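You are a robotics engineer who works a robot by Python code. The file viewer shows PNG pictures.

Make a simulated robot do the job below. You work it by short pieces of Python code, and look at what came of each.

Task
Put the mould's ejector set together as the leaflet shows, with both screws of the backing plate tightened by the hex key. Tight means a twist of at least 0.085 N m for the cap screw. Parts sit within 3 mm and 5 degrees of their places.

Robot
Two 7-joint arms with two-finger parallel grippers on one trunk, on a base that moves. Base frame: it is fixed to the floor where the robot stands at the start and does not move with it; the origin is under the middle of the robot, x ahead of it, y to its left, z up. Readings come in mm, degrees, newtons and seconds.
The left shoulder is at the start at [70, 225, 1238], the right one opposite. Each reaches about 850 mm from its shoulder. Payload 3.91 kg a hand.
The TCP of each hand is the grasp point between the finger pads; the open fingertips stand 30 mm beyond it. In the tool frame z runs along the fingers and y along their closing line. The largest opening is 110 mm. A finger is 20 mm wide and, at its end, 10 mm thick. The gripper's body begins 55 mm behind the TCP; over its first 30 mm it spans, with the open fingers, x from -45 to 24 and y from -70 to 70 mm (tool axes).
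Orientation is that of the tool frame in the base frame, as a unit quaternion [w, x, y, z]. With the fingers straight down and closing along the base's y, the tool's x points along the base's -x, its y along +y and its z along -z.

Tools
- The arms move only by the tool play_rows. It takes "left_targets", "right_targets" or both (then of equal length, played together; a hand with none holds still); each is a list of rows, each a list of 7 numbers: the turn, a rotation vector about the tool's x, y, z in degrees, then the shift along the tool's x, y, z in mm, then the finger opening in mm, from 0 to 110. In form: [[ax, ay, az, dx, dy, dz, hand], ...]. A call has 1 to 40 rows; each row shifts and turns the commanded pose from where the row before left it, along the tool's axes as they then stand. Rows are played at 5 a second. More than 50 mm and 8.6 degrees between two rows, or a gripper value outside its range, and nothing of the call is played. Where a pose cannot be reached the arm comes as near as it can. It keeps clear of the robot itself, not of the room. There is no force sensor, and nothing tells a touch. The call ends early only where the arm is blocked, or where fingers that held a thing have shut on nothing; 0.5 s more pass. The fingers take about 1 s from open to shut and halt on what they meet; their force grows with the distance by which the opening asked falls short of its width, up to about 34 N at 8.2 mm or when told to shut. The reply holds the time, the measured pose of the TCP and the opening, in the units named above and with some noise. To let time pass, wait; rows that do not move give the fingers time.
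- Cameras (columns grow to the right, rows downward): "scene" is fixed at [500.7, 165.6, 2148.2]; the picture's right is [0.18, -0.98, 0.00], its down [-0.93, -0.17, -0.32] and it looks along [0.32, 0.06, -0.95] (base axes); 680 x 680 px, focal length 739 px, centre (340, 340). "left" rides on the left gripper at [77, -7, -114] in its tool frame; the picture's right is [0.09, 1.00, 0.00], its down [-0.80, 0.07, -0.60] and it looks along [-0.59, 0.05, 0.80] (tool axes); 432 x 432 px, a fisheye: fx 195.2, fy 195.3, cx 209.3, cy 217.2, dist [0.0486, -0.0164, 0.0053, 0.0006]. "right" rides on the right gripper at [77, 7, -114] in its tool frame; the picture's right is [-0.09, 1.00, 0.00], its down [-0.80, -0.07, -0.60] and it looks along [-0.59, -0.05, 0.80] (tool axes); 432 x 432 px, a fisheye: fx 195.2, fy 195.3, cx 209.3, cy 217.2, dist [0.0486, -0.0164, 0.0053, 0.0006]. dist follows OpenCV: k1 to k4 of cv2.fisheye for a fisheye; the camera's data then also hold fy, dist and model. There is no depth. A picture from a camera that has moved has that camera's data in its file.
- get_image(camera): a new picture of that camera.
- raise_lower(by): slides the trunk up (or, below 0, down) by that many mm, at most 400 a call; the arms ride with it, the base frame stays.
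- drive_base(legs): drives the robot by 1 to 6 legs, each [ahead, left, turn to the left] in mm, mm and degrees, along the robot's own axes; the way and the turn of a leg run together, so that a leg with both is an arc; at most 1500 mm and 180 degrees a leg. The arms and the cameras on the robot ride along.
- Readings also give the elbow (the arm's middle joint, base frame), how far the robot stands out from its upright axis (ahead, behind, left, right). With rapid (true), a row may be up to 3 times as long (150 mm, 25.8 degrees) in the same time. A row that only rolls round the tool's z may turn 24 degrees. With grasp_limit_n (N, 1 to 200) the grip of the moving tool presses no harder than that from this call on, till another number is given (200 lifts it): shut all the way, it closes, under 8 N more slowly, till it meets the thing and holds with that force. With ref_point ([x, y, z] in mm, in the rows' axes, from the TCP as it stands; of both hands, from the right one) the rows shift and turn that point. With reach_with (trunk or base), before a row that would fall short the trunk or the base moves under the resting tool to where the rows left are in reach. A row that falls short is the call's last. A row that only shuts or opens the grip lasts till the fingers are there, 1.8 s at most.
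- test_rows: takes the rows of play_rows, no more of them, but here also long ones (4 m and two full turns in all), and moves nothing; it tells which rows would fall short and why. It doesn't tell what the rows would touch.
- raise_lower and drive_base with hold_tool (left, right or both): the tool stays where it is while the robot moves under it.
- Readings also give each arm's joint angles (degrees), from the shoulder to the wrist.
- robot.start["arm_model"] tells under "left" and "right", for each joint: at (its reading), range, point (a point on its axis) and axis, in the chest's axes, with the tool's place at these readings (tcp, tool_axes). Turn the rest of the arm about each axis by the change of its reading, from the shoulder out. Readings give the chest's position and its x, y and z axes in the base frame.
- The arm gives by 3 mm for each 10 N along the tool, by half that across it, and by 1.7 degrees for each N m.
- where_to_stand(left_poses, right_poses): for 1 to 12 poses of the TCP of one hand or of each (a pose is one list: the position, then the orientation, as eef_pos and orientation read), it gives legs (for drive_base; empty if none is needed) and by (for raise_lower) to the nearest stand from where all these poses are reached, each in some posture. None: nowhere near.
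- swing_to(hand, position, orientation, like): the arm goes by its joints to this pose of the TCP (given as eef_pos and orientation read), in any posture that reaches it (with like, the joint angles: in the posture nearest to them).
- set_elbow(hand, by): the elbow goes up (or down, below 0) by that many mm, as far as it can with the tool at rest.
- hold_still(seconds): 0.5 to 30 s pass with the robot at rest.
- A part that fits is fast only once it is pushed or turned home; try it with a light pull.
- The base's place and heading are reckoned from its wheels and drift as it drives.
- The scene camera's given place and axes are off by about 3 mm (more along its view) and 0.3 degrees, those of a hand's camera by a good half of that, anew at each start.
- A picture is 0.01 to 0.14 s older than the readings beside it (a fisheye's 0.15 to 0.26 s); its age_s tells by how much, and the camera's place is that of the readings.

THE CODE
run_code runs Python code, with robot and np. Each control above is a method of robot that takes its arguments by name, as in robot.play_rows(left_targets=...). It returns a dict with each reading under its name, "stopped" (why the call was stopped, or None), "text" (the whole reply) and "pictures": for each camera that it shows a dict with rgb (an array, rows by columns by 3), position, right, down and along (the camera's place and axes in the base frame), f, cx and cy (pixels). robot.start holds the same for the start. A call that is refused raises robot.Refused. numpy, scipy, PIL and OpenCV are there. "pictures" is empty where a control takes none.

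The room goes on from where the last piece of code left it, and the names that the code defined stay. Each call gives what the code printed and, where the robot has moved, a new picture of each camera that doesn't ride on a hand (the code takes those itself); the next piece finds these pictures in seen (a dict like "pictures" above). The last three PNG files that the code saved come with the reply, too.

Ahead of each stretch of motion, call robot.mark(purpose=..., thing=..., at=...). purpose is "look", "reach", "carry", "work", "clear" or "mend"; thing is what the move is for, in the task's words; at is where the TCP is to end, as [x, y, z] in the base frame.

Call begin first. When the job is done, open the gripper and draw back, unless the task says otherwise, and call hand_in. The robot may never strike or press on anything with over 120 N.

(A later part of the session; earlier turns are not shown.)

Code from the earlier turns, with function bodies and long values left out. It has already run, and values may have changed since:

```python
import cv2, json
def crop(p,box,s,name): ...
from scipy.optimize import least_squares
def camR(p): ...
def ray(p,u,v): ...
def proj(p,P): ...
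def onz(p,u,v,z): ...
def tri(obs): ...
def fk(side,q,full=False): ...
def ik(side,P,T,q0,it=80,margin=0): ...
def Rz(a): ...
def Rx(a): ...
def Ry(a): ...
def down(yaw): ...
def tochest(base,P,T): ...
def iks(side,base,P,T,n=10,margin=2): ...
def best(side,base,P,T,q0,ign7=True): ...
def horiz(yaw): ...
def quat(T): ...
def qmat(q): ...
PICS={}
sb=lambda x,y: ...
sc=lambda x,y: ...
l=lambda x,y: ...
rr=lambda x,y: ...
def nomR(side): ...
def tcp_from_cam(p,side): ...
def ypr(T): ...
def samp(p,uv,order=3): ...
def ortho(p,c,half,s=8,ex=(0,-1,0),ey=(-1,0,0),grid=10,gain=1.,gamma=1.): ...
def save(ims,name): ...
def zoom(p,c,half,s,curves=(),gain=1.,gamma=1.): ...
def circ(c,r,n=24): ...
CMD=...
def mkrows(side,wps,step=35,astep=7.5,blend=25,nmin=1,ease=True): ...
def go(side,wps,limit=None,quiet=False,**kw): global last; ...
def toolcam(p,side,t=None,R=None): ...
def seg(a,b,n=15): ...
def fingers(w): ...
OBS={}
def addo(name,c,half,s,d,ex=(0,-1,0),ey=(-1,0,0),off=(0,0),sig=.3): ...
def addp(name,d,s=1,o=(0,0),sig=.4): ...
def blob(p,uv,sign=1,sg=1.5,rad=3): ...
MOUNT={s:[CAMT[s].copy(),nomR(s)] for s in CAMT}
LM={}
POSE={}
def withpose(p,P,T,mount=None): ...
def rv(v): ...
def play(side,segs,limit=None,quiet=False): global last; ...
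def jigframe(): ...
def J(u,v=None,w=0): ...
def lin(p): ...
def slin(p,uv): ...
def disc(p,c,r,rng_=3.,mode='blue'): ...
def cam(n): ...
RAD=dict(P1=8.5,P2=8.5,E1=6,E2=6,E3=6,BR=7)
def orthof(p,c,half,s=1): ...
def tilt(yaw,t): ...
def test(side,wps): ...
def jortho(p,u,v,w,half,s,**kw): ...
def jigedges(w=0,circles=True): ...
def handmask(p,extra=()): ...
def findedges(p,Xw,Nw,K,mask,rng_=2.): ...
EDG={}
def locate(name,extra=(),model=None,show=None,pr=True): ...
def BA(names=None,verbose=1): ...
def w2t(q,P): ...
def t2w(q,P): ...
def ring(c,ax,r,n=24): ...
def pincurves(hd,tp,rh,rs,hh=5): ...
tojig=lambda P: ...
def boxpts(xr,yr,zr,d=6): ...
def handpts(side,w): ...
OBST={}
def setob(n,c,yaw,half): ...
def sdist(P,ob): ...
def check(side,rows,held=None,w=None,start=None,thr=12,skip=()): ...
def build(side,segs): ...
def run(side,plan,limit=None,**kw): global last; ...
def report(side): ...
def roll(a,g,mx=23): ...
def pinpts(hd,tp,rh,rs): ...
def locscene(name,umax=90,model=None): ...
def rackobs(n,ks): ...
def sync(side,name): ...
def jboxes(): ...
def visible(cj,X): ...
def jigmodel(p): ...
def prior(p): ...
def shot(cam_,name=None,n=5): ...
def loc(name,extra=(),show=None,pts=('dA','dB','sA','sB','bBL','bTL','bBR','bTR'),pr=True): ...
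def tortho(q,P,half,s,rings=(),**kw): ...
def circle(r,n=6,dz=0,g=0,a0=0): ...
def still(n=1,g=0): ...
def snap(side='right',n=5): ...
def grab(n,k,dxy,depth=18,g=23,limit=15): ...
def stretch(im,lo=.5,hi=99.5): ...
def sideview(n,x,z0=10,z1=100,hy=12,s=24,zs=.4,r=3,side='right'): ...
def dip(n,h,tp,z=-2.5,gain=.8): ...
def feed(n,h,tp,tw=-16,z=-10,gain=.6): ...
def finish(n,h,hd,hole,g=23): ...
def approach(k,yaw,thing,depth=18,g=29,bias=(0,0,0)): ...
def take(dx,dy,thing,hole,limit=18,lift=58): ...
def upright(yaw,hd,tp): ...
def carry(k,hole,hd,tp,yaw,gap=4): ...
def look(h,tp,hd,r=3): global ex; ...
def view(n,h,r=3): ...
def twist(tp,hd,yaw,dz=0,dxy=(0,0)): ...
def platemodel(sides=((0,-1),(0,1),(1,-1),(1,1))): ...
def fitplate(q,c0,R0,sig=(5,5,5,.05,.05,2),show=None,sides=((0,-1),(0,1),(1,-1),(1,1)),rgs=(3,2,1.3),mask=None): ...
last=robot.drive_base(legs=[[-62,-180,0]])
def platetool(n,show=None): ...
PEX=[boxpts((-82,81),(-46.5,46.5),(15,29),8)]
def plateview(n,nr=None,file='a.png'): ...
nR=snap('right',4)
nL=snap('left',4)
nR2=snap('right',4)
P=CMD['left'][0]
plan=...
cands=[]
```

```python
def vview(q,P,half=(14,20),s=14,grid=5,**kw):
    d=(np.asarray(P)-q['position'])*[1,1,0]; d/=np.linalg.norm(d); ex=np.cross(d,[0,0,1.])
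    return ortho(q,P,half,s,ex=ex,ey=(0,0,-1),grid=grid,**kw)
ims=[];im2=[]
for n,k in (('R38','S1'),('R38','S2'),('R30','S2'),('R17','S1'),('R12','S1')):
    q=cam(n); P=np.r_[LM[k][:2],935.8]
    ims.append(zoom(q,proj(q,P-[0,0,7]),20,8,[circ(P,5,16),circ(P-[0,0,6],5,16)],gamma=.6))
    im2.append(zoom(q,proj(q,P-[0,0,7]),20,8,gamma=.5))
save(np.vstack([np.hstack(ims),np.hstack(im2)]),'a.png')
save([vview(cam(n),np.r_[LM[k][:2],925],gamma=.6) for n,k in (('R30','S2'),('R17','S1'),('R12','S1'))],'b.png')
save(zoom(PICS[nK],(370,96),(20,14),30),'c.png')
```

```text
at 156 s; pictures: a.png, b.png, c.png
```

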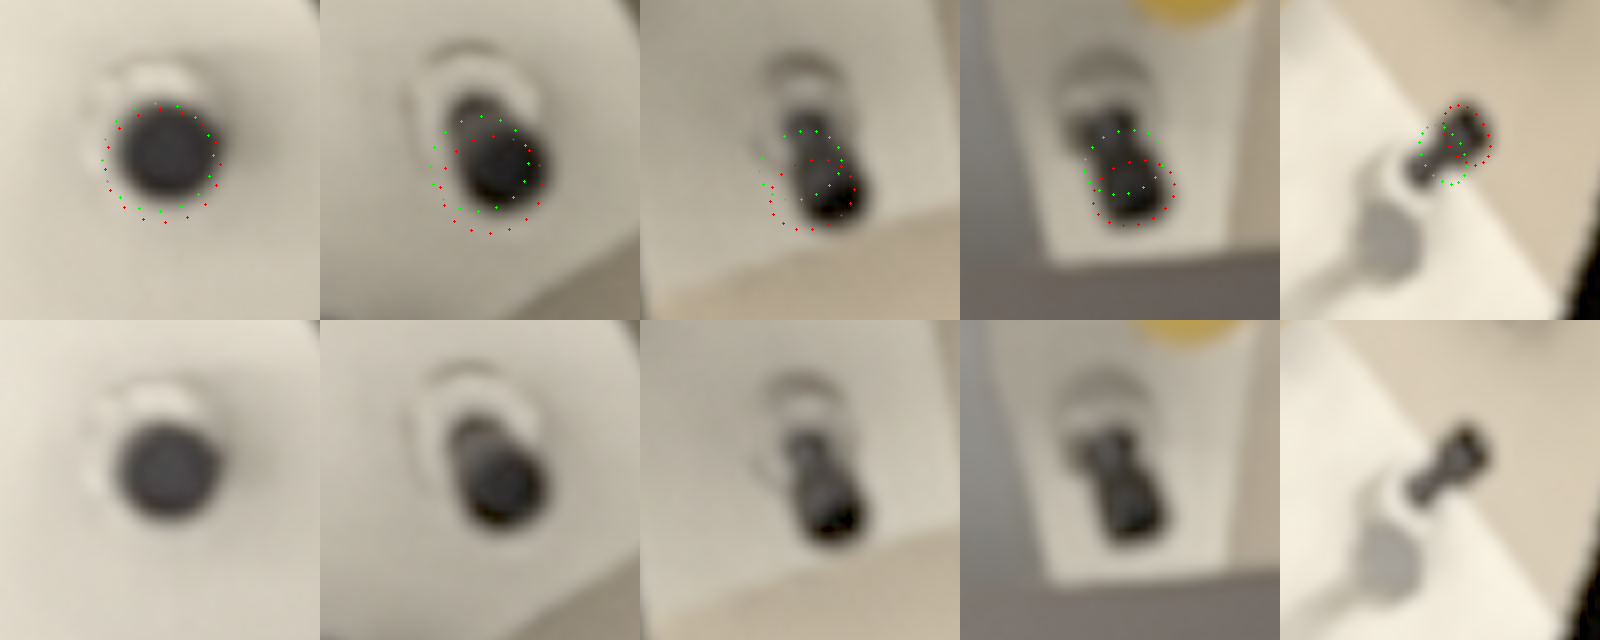

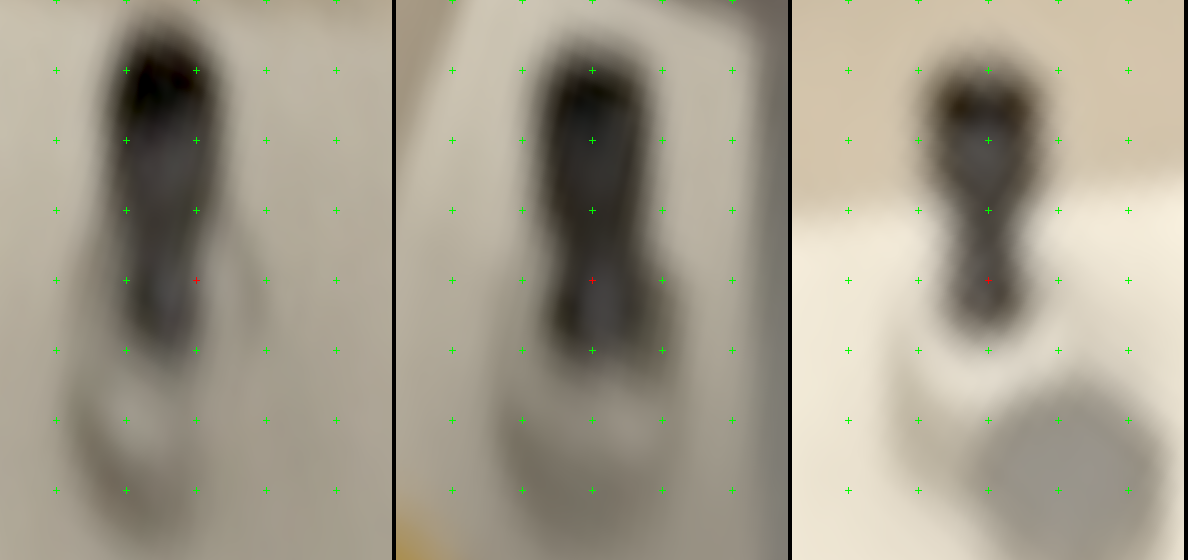

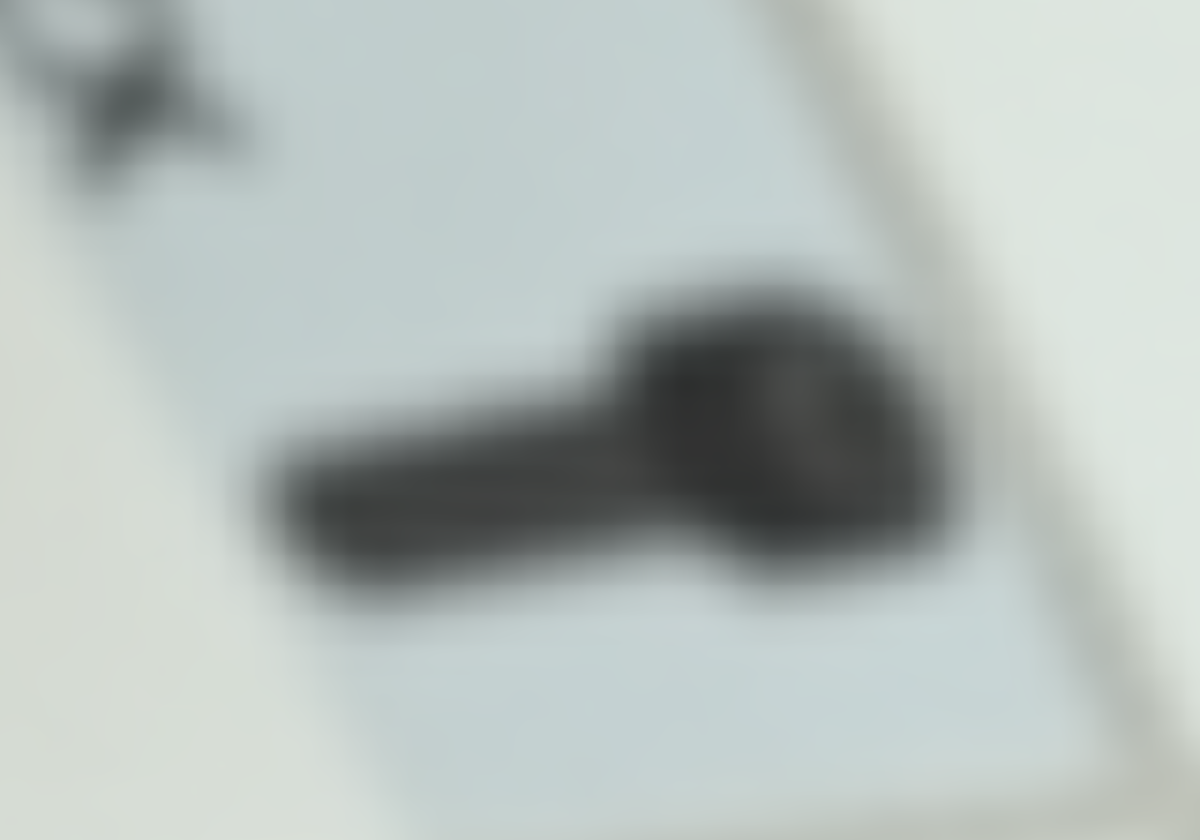

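```python
BP=('bBL','bTL','bBR','bTR')
def loc2(n,extra=(),show=None):
    import warnings
    with warnings.catch_warnings():
        warnings.simplefilter('ignore')
        return loc(n,extra,show,pts=BP)
CMD['right']=[np.array([889.8,-199.5,1081.5]),down(-99.3)@rv([0,0,0]),26.]
Tm=qmat(last['right_orientation']); print(ypr(Tm),last['right_eef_pos'])
LM['S1'][2]=937.3; LM['S2'][2]=937.3
T=down(-100); G=LM['S1']+[0,0,30-9.5]
plan=build('right',[([(G+[-6,-3,45],T,22),(G+[0,0,22],T,22)],dict(step=42,blend=20)),([(G,T,22)],dict(step=11)),still(1,22)])
o=check('right',plan[0]); assert all(v[0]>3.5 for v in o.values())
robot.mark(purpose='reach',thing='first cap screw',at=G.tolist()); run('right',plan)
n=snap('right',8); q=loc2(n); print('screw in tool',w2t(q,LM['S1']))
z=q['tcp'][2]-LM['S1'][2]
save([zoom(q,(215,160),(70,80),5,[LM['hP1'],LM['hP2'],circ(LM['S1'],5,12)]),tortho(q,t2w(q,[0,0,z]),(15,18),22,(5,),grid=2,gamma=.6)],'a.png')
crop(PICS[n],(0,0,432,432),2.5,'b.png')
```

```text
[-99.33  -0.48   0.04] [889.0, -198.3, 1079.8]
rows 11 clearance {('fing', 'S1'): (4.2, 8)} end [1052.21 -109.9   957.8 ]
right cmd [1052.21 -109.9   957.8 ] meas-cmd [-1.01  1.3  -1.4 ] [-0.59 -0.19  0.18] w 21.7 j [106.2, 16.1, -130.1, 61.8, -65.1, 29.4, -122.9] chest 1238.7 t 158.8
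R85 tcp [1051.92 -108.55  956.67] [-99.81  -0.41   0.26] d [0. 0. 0. 0. 0. 0.] n 0 rms nan tcp-cmd [-0.29  1.35 -1.13]
    {}
screw in tool [-1.14  0.43 19.38]
at 159 s; pictures: scene, a.png, b.png
```

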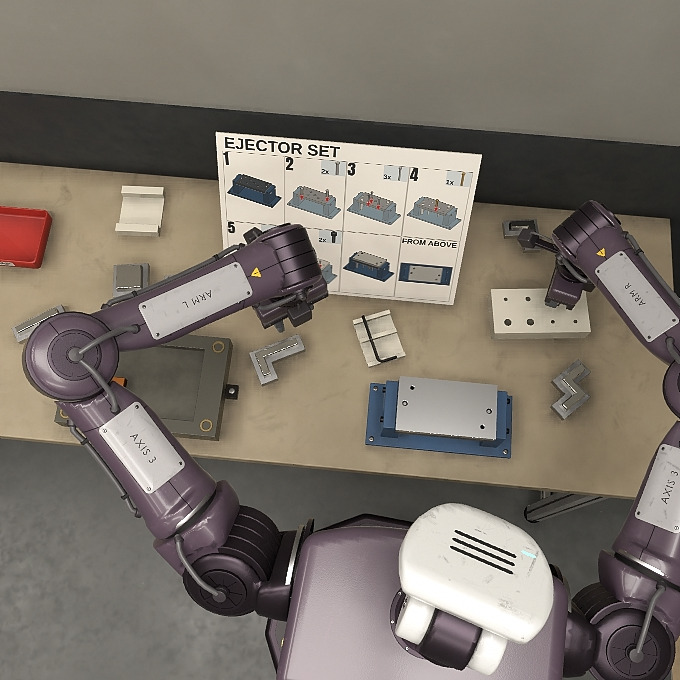

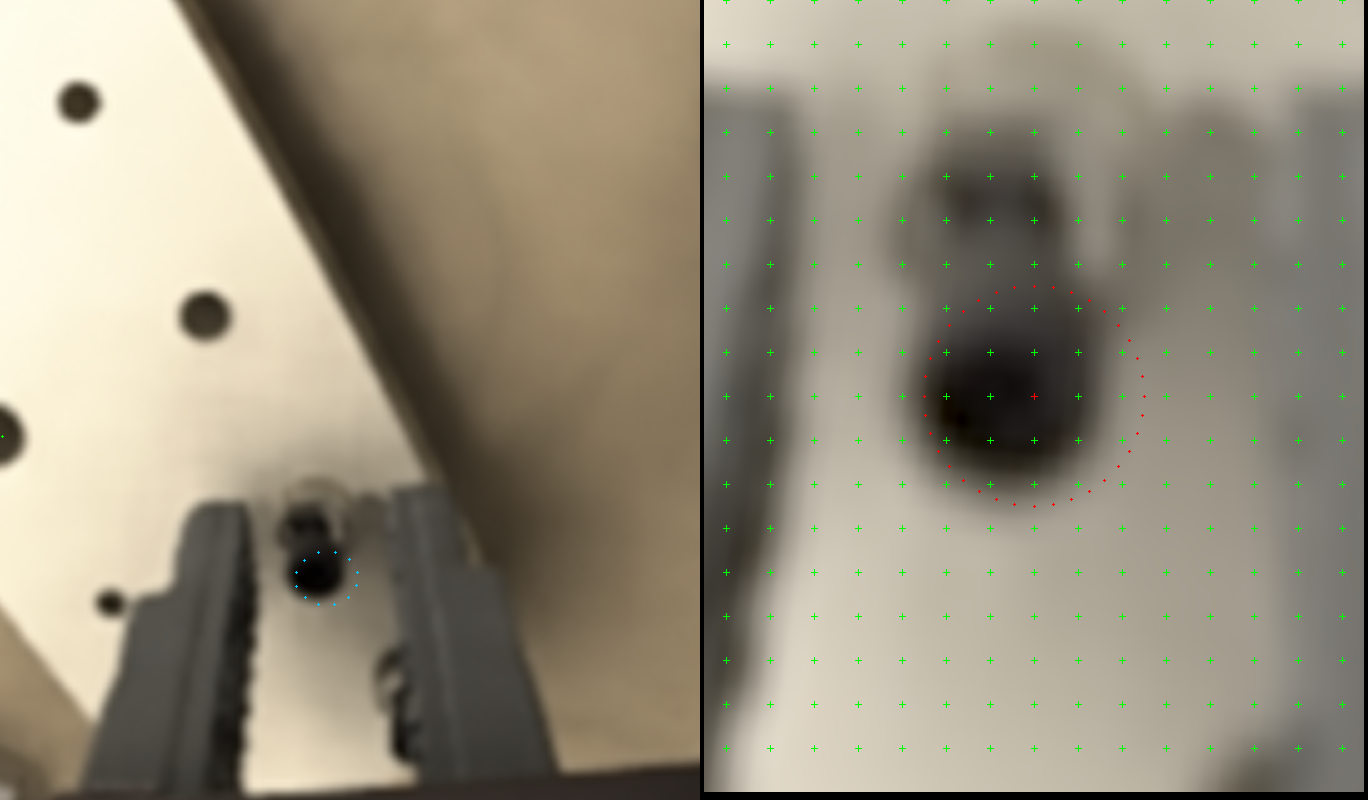

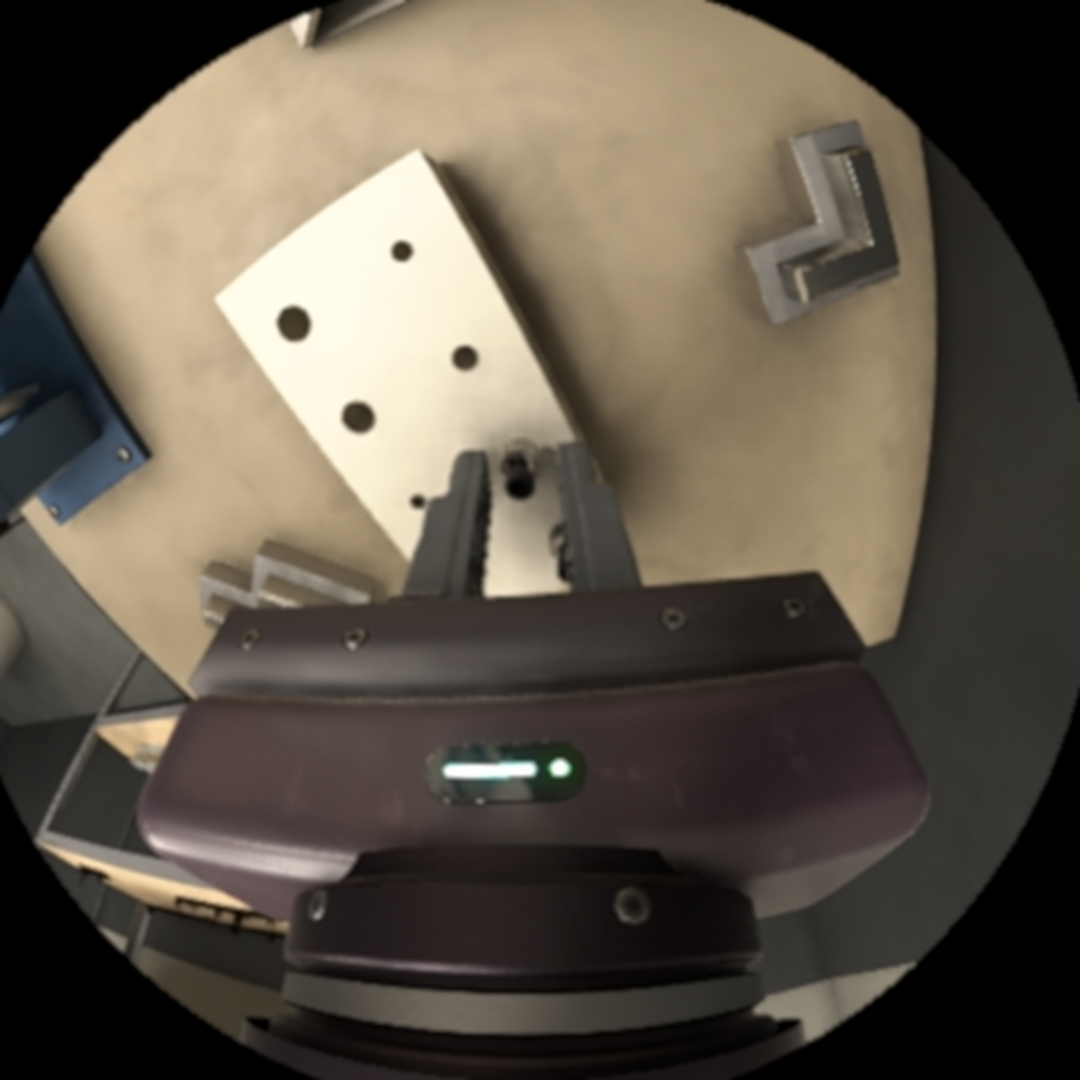

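```python
run('right',build('right',[('rows',[[0,0,0,0,-.9,0,22]]),0]),limit=16); n1=snap('right',6)
robot.mark(purpose='carry',thing='first cap screw',at=J('sA',45).tolist())
P,T,_=CMD['right']
run('right',build('right',[([(P+[0,0,30],T,0)],dict(step=10)),still(1)])); n2=snap('right',10)
tc1=toolcam(PICS[n1],'right',*MOUNT['right']); tc2=toolcam(PICS[n2],'right',*MOUNT['right'])
save([zoom(tc1,(209,185),(20,30),13,gamma=.6),zoom(tc2,(209,185),(20,30),13,gamma=.6),sideview(n2,0,5,65,hy=10,s=22,zs=.6)],'a.png')
```

```text
right cmd [1051.33 -109.75  957.8 ] meas-cmd [-1.23  0.15 -1.6 ] [-0.56  0.13  0.02] w 8.9 j [106.2, 16.0, -130.1, 61.8, -65.3, 29.5, -122.9] chest 1238.7 t 160.3
right cmd [1051.33 -109.75  987.8 ] meas-cmd [ 0.67 -0.25 -1.7 ] [-0.56  0.13  0.02] w 8.8 j [109.4, 16.1, -129.9, 62.4, -67.8, 31.5, -123.9] chest 1238.7 t 161.4
at 161 s; pictures: scene, a.png
```

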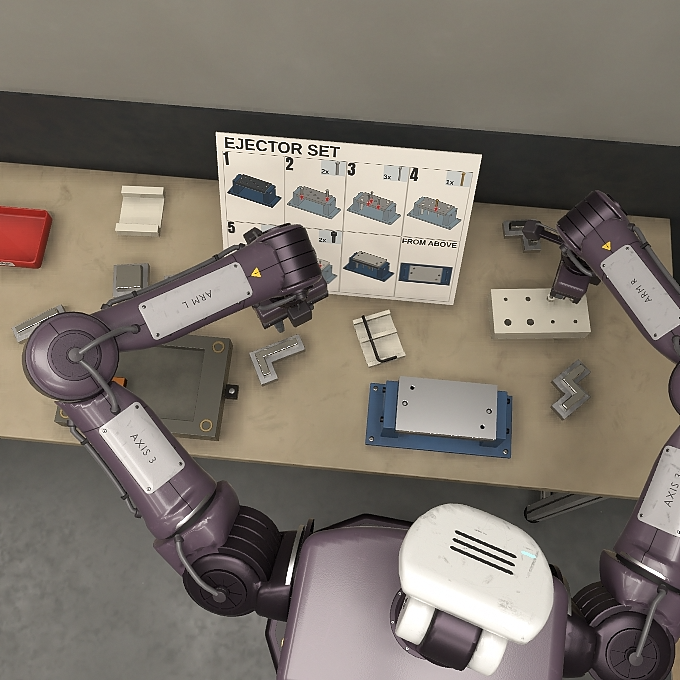

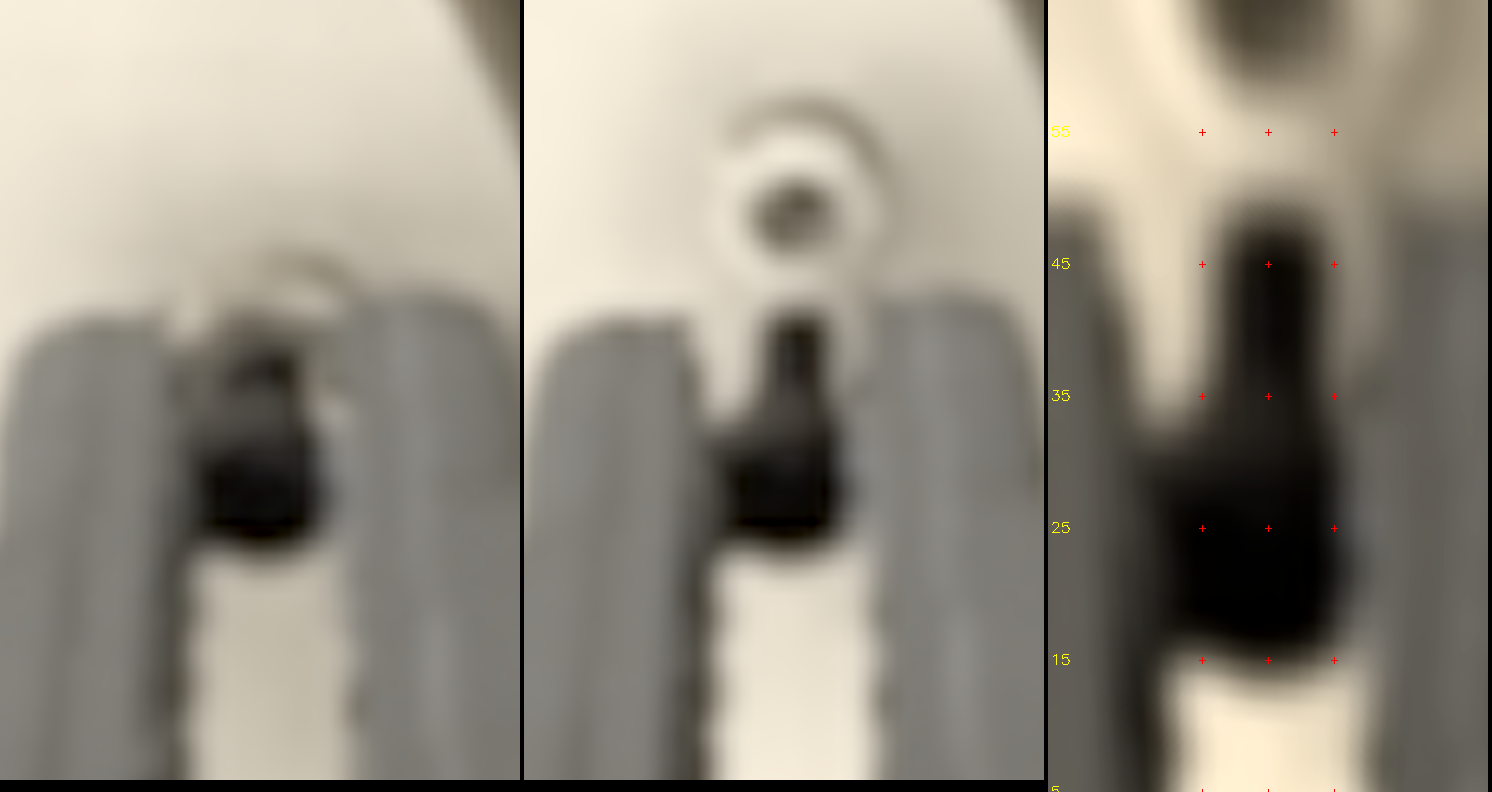

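```python
RH={'hP1':(992.9,-39.5,6.6),'hP2':(1000.8,-79,6.6),'hE3':(1036.9,-31.0,3.5),'hBR':(1044.2,-70.5,4.5),'hE1':(1008.3,-118.2,3.5),'hE2':(1016.0,-157.5,3.5)}
def locrack(n,ks=('hP1','hP2','hE3','hBR','hE1')):
    POSE.pop(n,None); p=cam(n); P0,T0=p['tcp'],p['T']; m=cv2.erode(handmask(p),np.ones((3,3))); X=[];U=[]
    for k in ks:
        c=np.array([*RH[k][:2],913.5]); uv=proj(p,c)
        if not m[int(uv[1]),int(uv[0])]: continue
        X.append(c); U.append(blob(p,uv,-1,max(1.5,RH[k][2]*.55*195/np.linalg.norm(c-p['position'])),5))
    X=np.array(X);U=np.array(U); mk=lambda x:withpose(PICS[n],P0+x[:3],rv(x[3:])@T0)
    s=least_squares(lambda x:np.r_[((proj(mk(x),X)-U)/.25).ravel(),x/np.array([1.5,1.5,1,.1,.1,.1])],np.zeros(6)); q=mk(s.x); POSE[n]=q
    print(n,q['tcp'],s.x,(proj(q,X)-U).round(1).tolist()); return q
q0=locrack(n);q1=locrack(n1);q2=locrack(n2)
uv=blob(q2,(209.7,171.5),-1,1.8,2); print(uv,[onz(q2,*uv,z) for z in (921,922,923,924)])
for z in (922,923,924): b=onz(q2,*uv,z); print(z,w2t(q1,b),w2t(q1,b-[0,0,10]),w2t(q1,np.r_[b[:2],937]))
```

```text
R85 [1053.71 -109.75  956.74] [ 1.78 -1.19  0.07 -0.02 -0.   -0.13] [[-0.1, -0.1], [-0.3, -0.1], [0.6, -0.0], [-0.2, 0.3]]
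R86 [1051.23 -110.92  955.91] [-0.33 -2.11 -0.09 -0.01  0.01 -0.17] [[-0.2, -0.1], [-0.1, 0.0], [0.6, -0.0], [0.0, 0.4], [-0.4, -0.3]]
R87 [1051.91 -110.98  984.43] [-0.42 -1.13 -2.57 -0.02 -0.02 -0.13] [[0.1, -0.0], [-0.0, -0.1], [0.5, 0.2], [-0.1, 0.3], [-0.4, -0.4]]
[209.55 171.6 ] [array([1051.92, -110.51,  921.  ]), array([1052.04, -110.08,  922.  ]), array([1052.15, -109.66,  923.  ]), array([1052.27, -109.23,  924.  ])]
922 [ 1.25  0.64 33.9 ] [ 1.34  0.64 43.9 ] [ 1.13  0.64 18.9 ]
923 [ 1.68  0.68 32.9 ] [ 1.77  0.68 42.9 ] [ 1.57  0.68 18.9 ]
924 [ 2.11  0.72 31.89] [ 2.2   0.72 41.89] [ 2.01  0.72 18.89]
at 161 s; pictures: none, as the robot has not moved
```

```python
hd=np.array([.8,0.1,19.2]); tp=np.array([.9,.15,43.5])
OBST.pop('S1',None)
h=J('sA',12); T1=down(-12); Ph=h+[0,0,3.5]-T1@tp+[-.8,.8,1.5]; P,T,_=CMD['right']
plan=build('right',[([(P+[-25,20,50],down(-92),None),(Ph+[0,0,22],T1,None),(Ph+[0,0,4],T1,None)],dict(step=36,astep=8,blend=28)),([(Ph,T1,None)],dict(step=2,ease=False)),still(1)])
o=check('right',plan[0],pinpts(hd,tp,5,3),w=9); assert all(v[0]>3 for v in o.values())
print(robot.test_rows(right_targets=plan[0])['text'])
run('right',plan)
SEX=[np.vstack(pincurves(hd,tp,6,5))]
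n=snap('right',8); q=loc2(n,SEX,show='b.png'); print('tip-hole',t2w(q,tp)-h,'hole in tool',w2t(q,h))
def sview(n,h,file='a.png',r=3.3):
    q=cam(n); save([tortho(q,h,(10,14),26,(r,),grid=2,gamma=.7),stretch(tortho(q,h,(10,14),26,(),grid=0)),sideview(n,0,5,60,hy=9,s=22,zs=.6,r=2.5)],file)
sview(n,h)
```

```text
rows 17 clearance {('held', 'bplate'): (5.0, 16)} end [ 824.45  112.18 1030.05]
every row is in reach
right cmd [ 824.45  112.18 1030.05] meas-cmd [ 0.35  2.42 -5.05] [-0.44  0.16 -0.17] w 8.8 j [123.9, 3.5, -114.1, 105.1, -60.7, 27.2, -156.3] chest 1238.7 t 165.1
R88 tcp [ 823.77  113.81 1025.14] [-12.27   0.12  -0.5 ] d [-1.34 -0.33 -0.2  -0.02  0.02 -0.2 ] n 72 rms 0.20 tcp-cmd [-0.69  1.63 -4.91]
    {'bBL': [-0.4, 0.0], 'bTL': [-0.1, 0.0]}
tip-hole [-1.66  2.08  0.09] hole in tool [-1.16 -1.53 43.6 ]
at 165 s; pictures: scene, b.png, a.png
```

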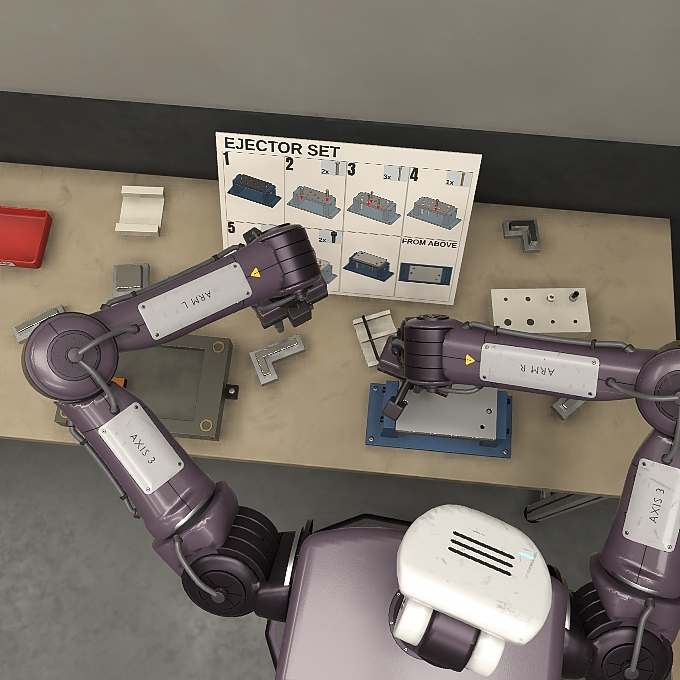

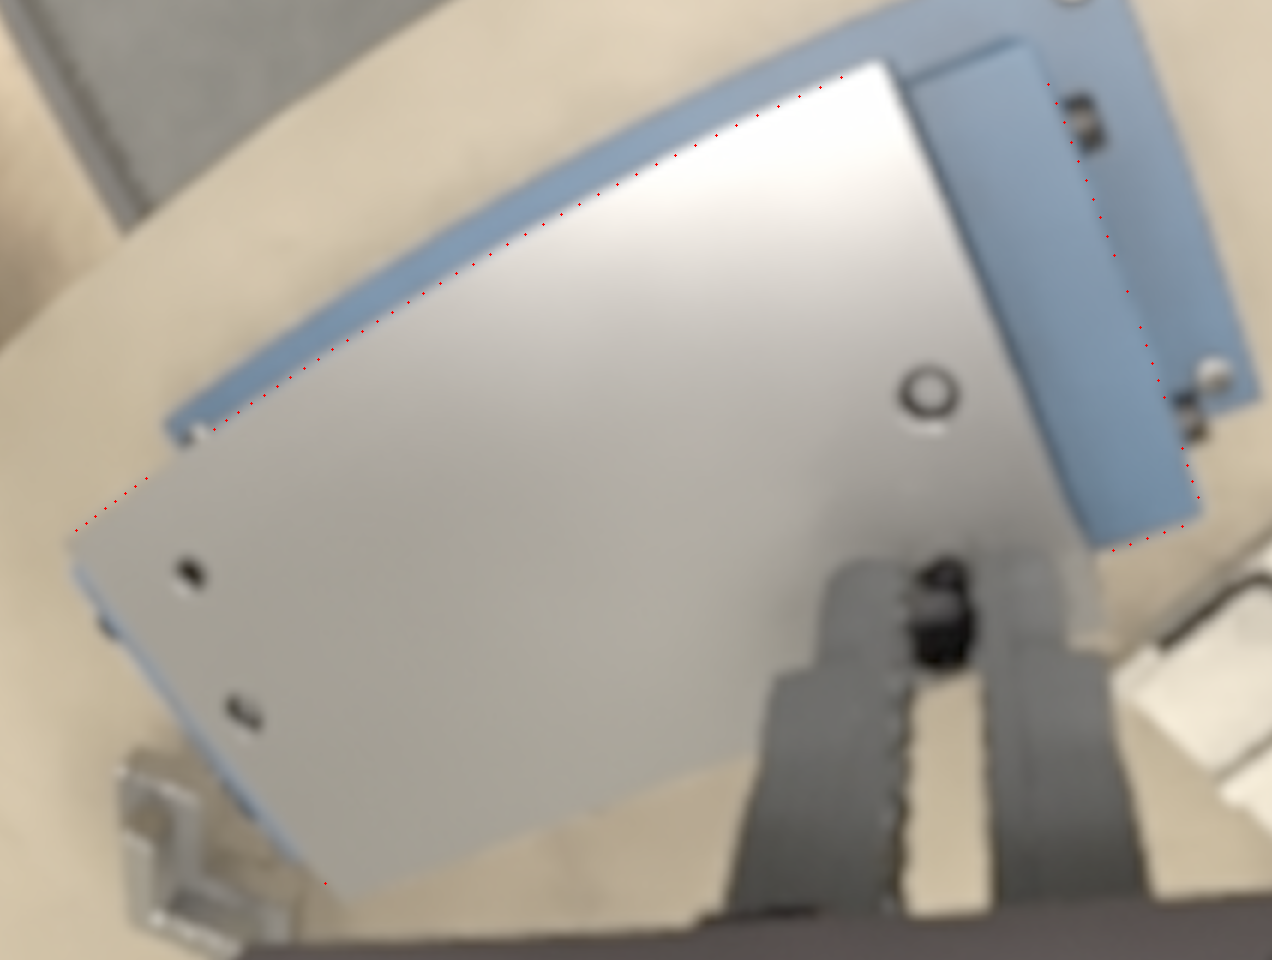

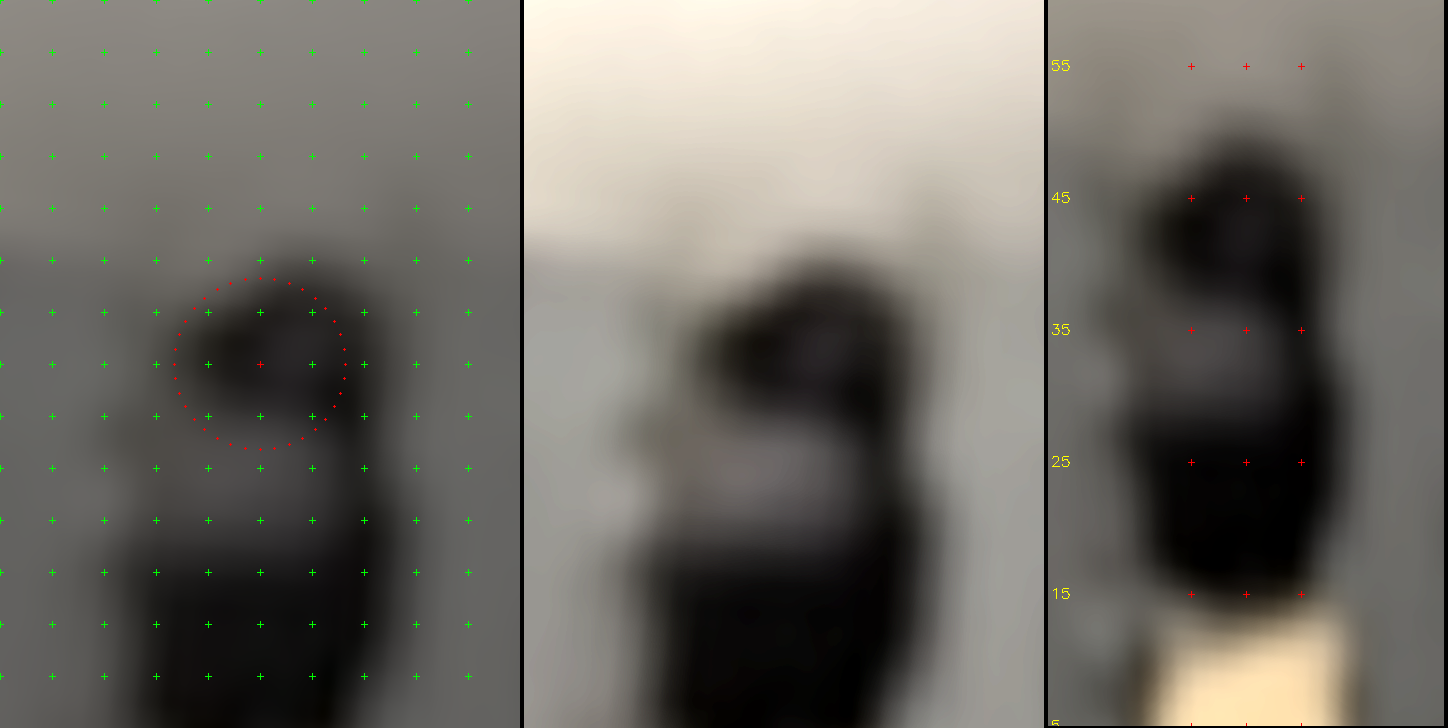

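```python
run('right',build('right',[('rows',[[0,0,0,-1.6,-1.4,-.6,0]]),still(1)]))
n=snap('right',8); q=loc2(n,SEX); print('tip-hole',t2w(q,tp)-h,'hole in tool',w2t(q,h)); sview(n,h)
save(jortho(q,-64,12,12,(24,24),16,grid=4,gamma=.8),'b.png')
```

```text
right cmd [ 825.73  110.48 1030.65] meas-cmd [-1.03  0.12 -5.75] [-0.44  0.16 -0.17] w 8.8 j [124.0, 3.9, -114.2, 105.3, -60.8, 27.2, -156.5] chest 1238.7 t 165.6
R89 tcp [ 825.33  112.24 1025.34] [-12.4    0.06  -0.5 ] d [ 0.03  1.28 -0.18  0.01  0.01 -0.33] n 72 rms 0.25 tcp-cmd [-0.4   1.76 -5.31]
    {'bBL': [-0.5, -0.1], 'bTL': [-0.0, -0.1]}
tip-hole [-0.05  0.5   0.29] hole in tool [ 0.75 -0.33 43.8 ]
at 166 s; pictures: scene, a.png, b.png
```

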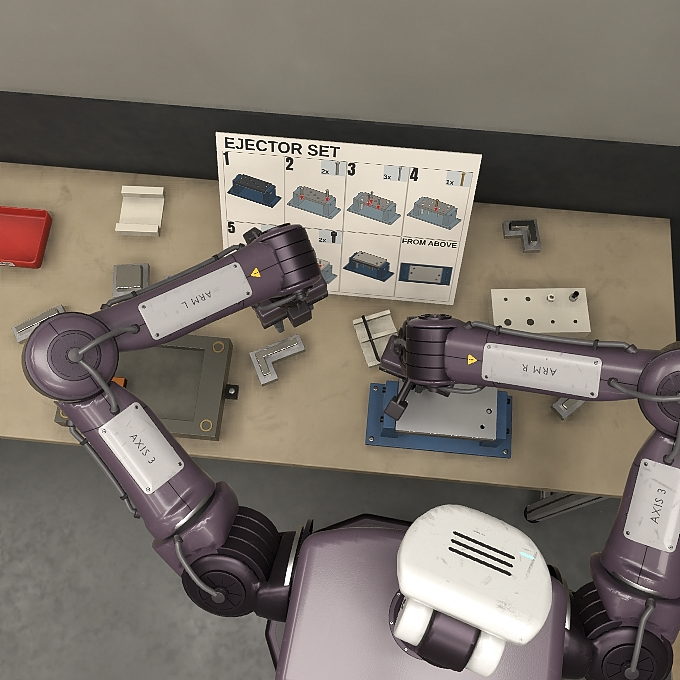

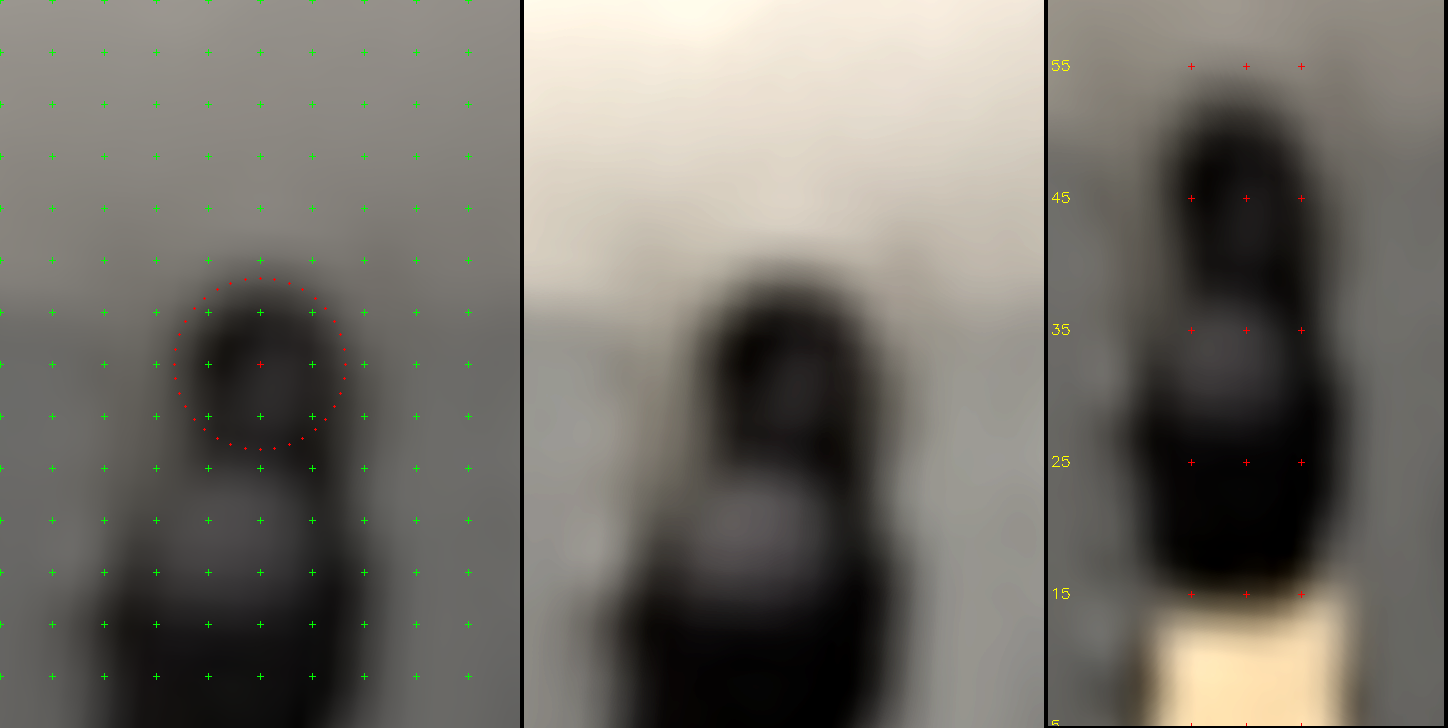

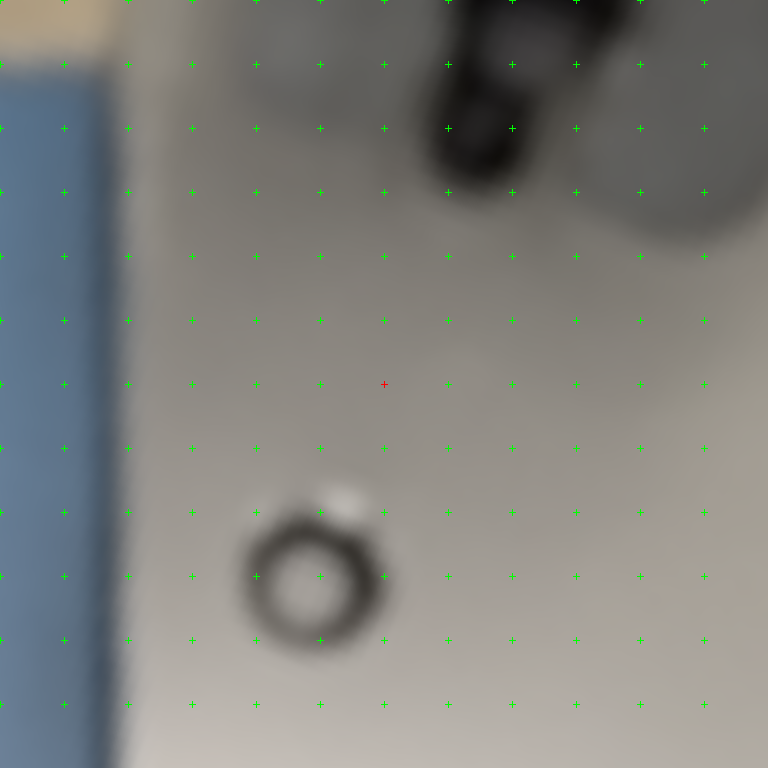

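```python
run('right',build('right',[('rows',[[0,0,0,0,-.4,1.5,0],[0,0,0,0,0,3,0]])]))
n0=n; n=snap('right',6); q=loc2(n,SEX); d=t2w(q,tp)-h; print('tip-hole',d,'hole in tool',w2t(q,h))
if d[2]<-3.3:
    run('right',build('right',[('rows',[[0,0,0,0,0,3.5,0],[0,0,0,0,0,3,0],[0,0,0,0,0,1.8,0]])]))
    n=snap('right',6); q=loc2(n,SEX); d=t2w(q,tp)-h; print('tip-hole',d,'hole in tool',w2t(q,h))
save([sideview(m,0,5,60,hy=9,s=22,zs=.6,r=2.5) for m in (n0,n)],'a.png')
```

```text
right cmd [ 825.64  110.09 1026.15] meas-cmd [-0.94  0.11 -3.75] [-0.46  0.05 -0.17] w 8.8 j [123.7, 4.1, -114.5, 105.5, -60.5, 26.7, -156.5] chest 1238.8 t 166.2
R90 tcp [ 825.91  110.94 1024.61] [-12.32   0.05  -0.5 ] d [ 0.78  0.78  1.77  0.    0.   -0.22] n 73 rms 0.25 tcp-cmd [ 0.26  0.85 -1.54]
    {'bBL': [-0.4, -0.2], 'bTL': [-0.1, -0.1]}
tip-hole [ 0.54 -0.8  -0.43] hole in tool [ 1.6   0.81 43.06]
at 166 s; pictures: scene, a.png
```

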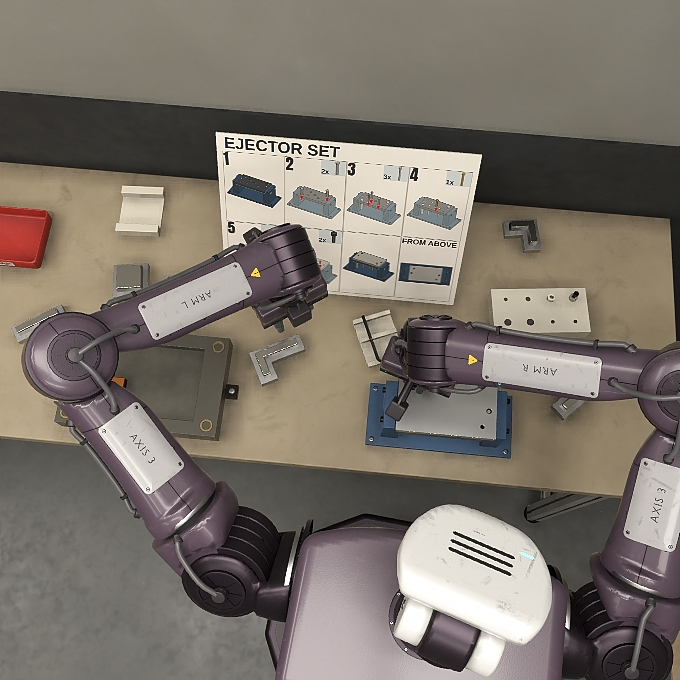

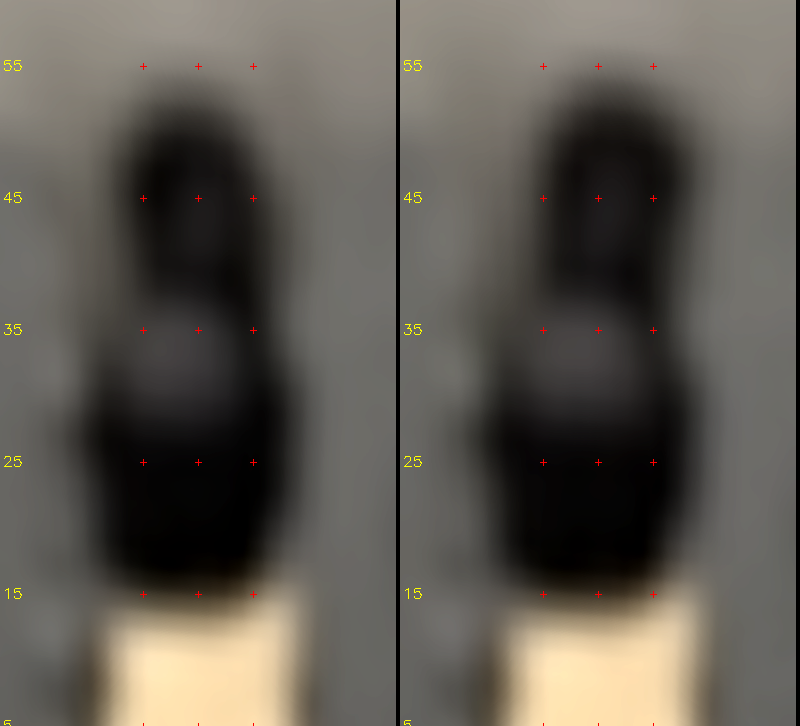

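```python
run('right',build('right',[('rows',[[0,0,0,.75,.65,-1.2,0]]),still(1)]))
n0=n; n=snap('right',6); q=loc2(n,SEX); d=t2w(q,tp)-h; print('tip-hole',d,'hole in tool',w2t(q,h))
save([sideview(m,0,5,60,hy=9,s=22,zs=.6,r=2.5) for m in (n0,n)],'a.png')
```

```text
right cmd [ 825.05  110.88 1027.35] meas-cmd [-2.15  0.92 -5.35] [-0.44  0.16 -0.17] w 8.8 j [123.7, 3.8, -114.3, 105.4, -60.6, 26.8, -156.3] chest 1238.7 t 167.1
R91 tcp [ 824.81  111.26 1022.7 ] [-12.35   0.05  -0.55] d [ 0.1   0.02  0.38 -0.02  0.01 -0.21] n 73 rms 0.24 tcp-cmd [-0.23  0.38 -4.65]
    {'bBL': [-0.5, -0.1], 'bTL': [0.0, -0.1]}
tip-hole [-0.56 -0.51 -2.34] hole in tool [ 0.46  0.75 41.15]
at 167 s; pictures: scene, a.png
```

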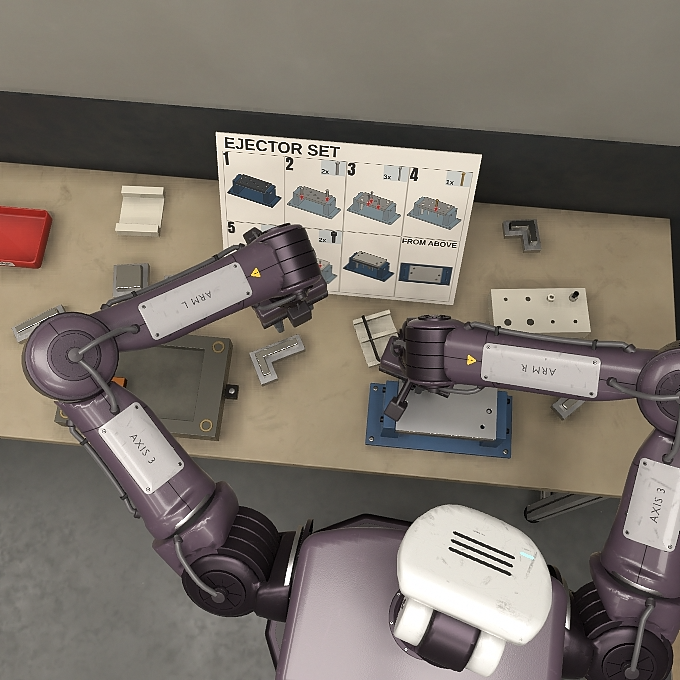

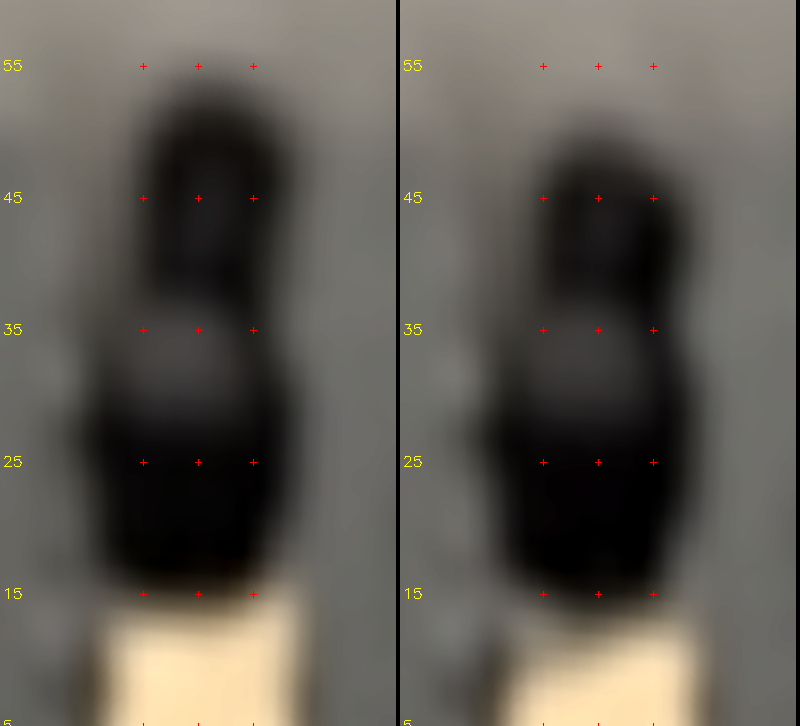

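```python
run('right',build('right',[('rows',[[0,0,0,-.15,.3,2,0],[0,0,0,0,.1,3,0],[0,0,0,0,0,3,0],[0,0,0,0,0,2.2,0]]),still(1)]))
n0=n; n=snap('right',6); q=loc2(n,SEX); d=t2w(q,tp)-h; print('tip-hole',d,'hole in tool',w2t(q,h))
save([sideview(m,0,5,60,hy=9,s=22,zs=.6,r=2.5) for m in (n0,n)]+[zoom(q,(209,180),(45,45),8,gamma=.7)],'a.png')
print(last["right joints allow a turn about the tool's z of"])
```

```text
right cmd [ 825.28  111.24 1017.15] meas-cmd [ 1.02  2.06 -0.85] [-0.47 -0.07 -0.17] w 8.8 j [123.0, 3.4, -114.9, 104.8, -60.2, 26.0, -156.4] chest 1238.8 t 168.3
R92 tcp [ 826.82  111.43 1017.09] [-12.49  -0.08  -0.51] d [ 0.32 -1.25  0.11 -0.06  0.01 -0.33] n 75 rms 0.22 tcp-cmd [ 1.55  0.19 -0.06]
    {'bBL': [-0.5, -0.2], 'bTL': [-0.2, -0.1]}
tip-hole [ 1.55 -0.33 -7.96] hole in tool [ 2.47  0.07 35.54]
[330.0, -30.0]
at 168 s; pictures: scene, a.png
```

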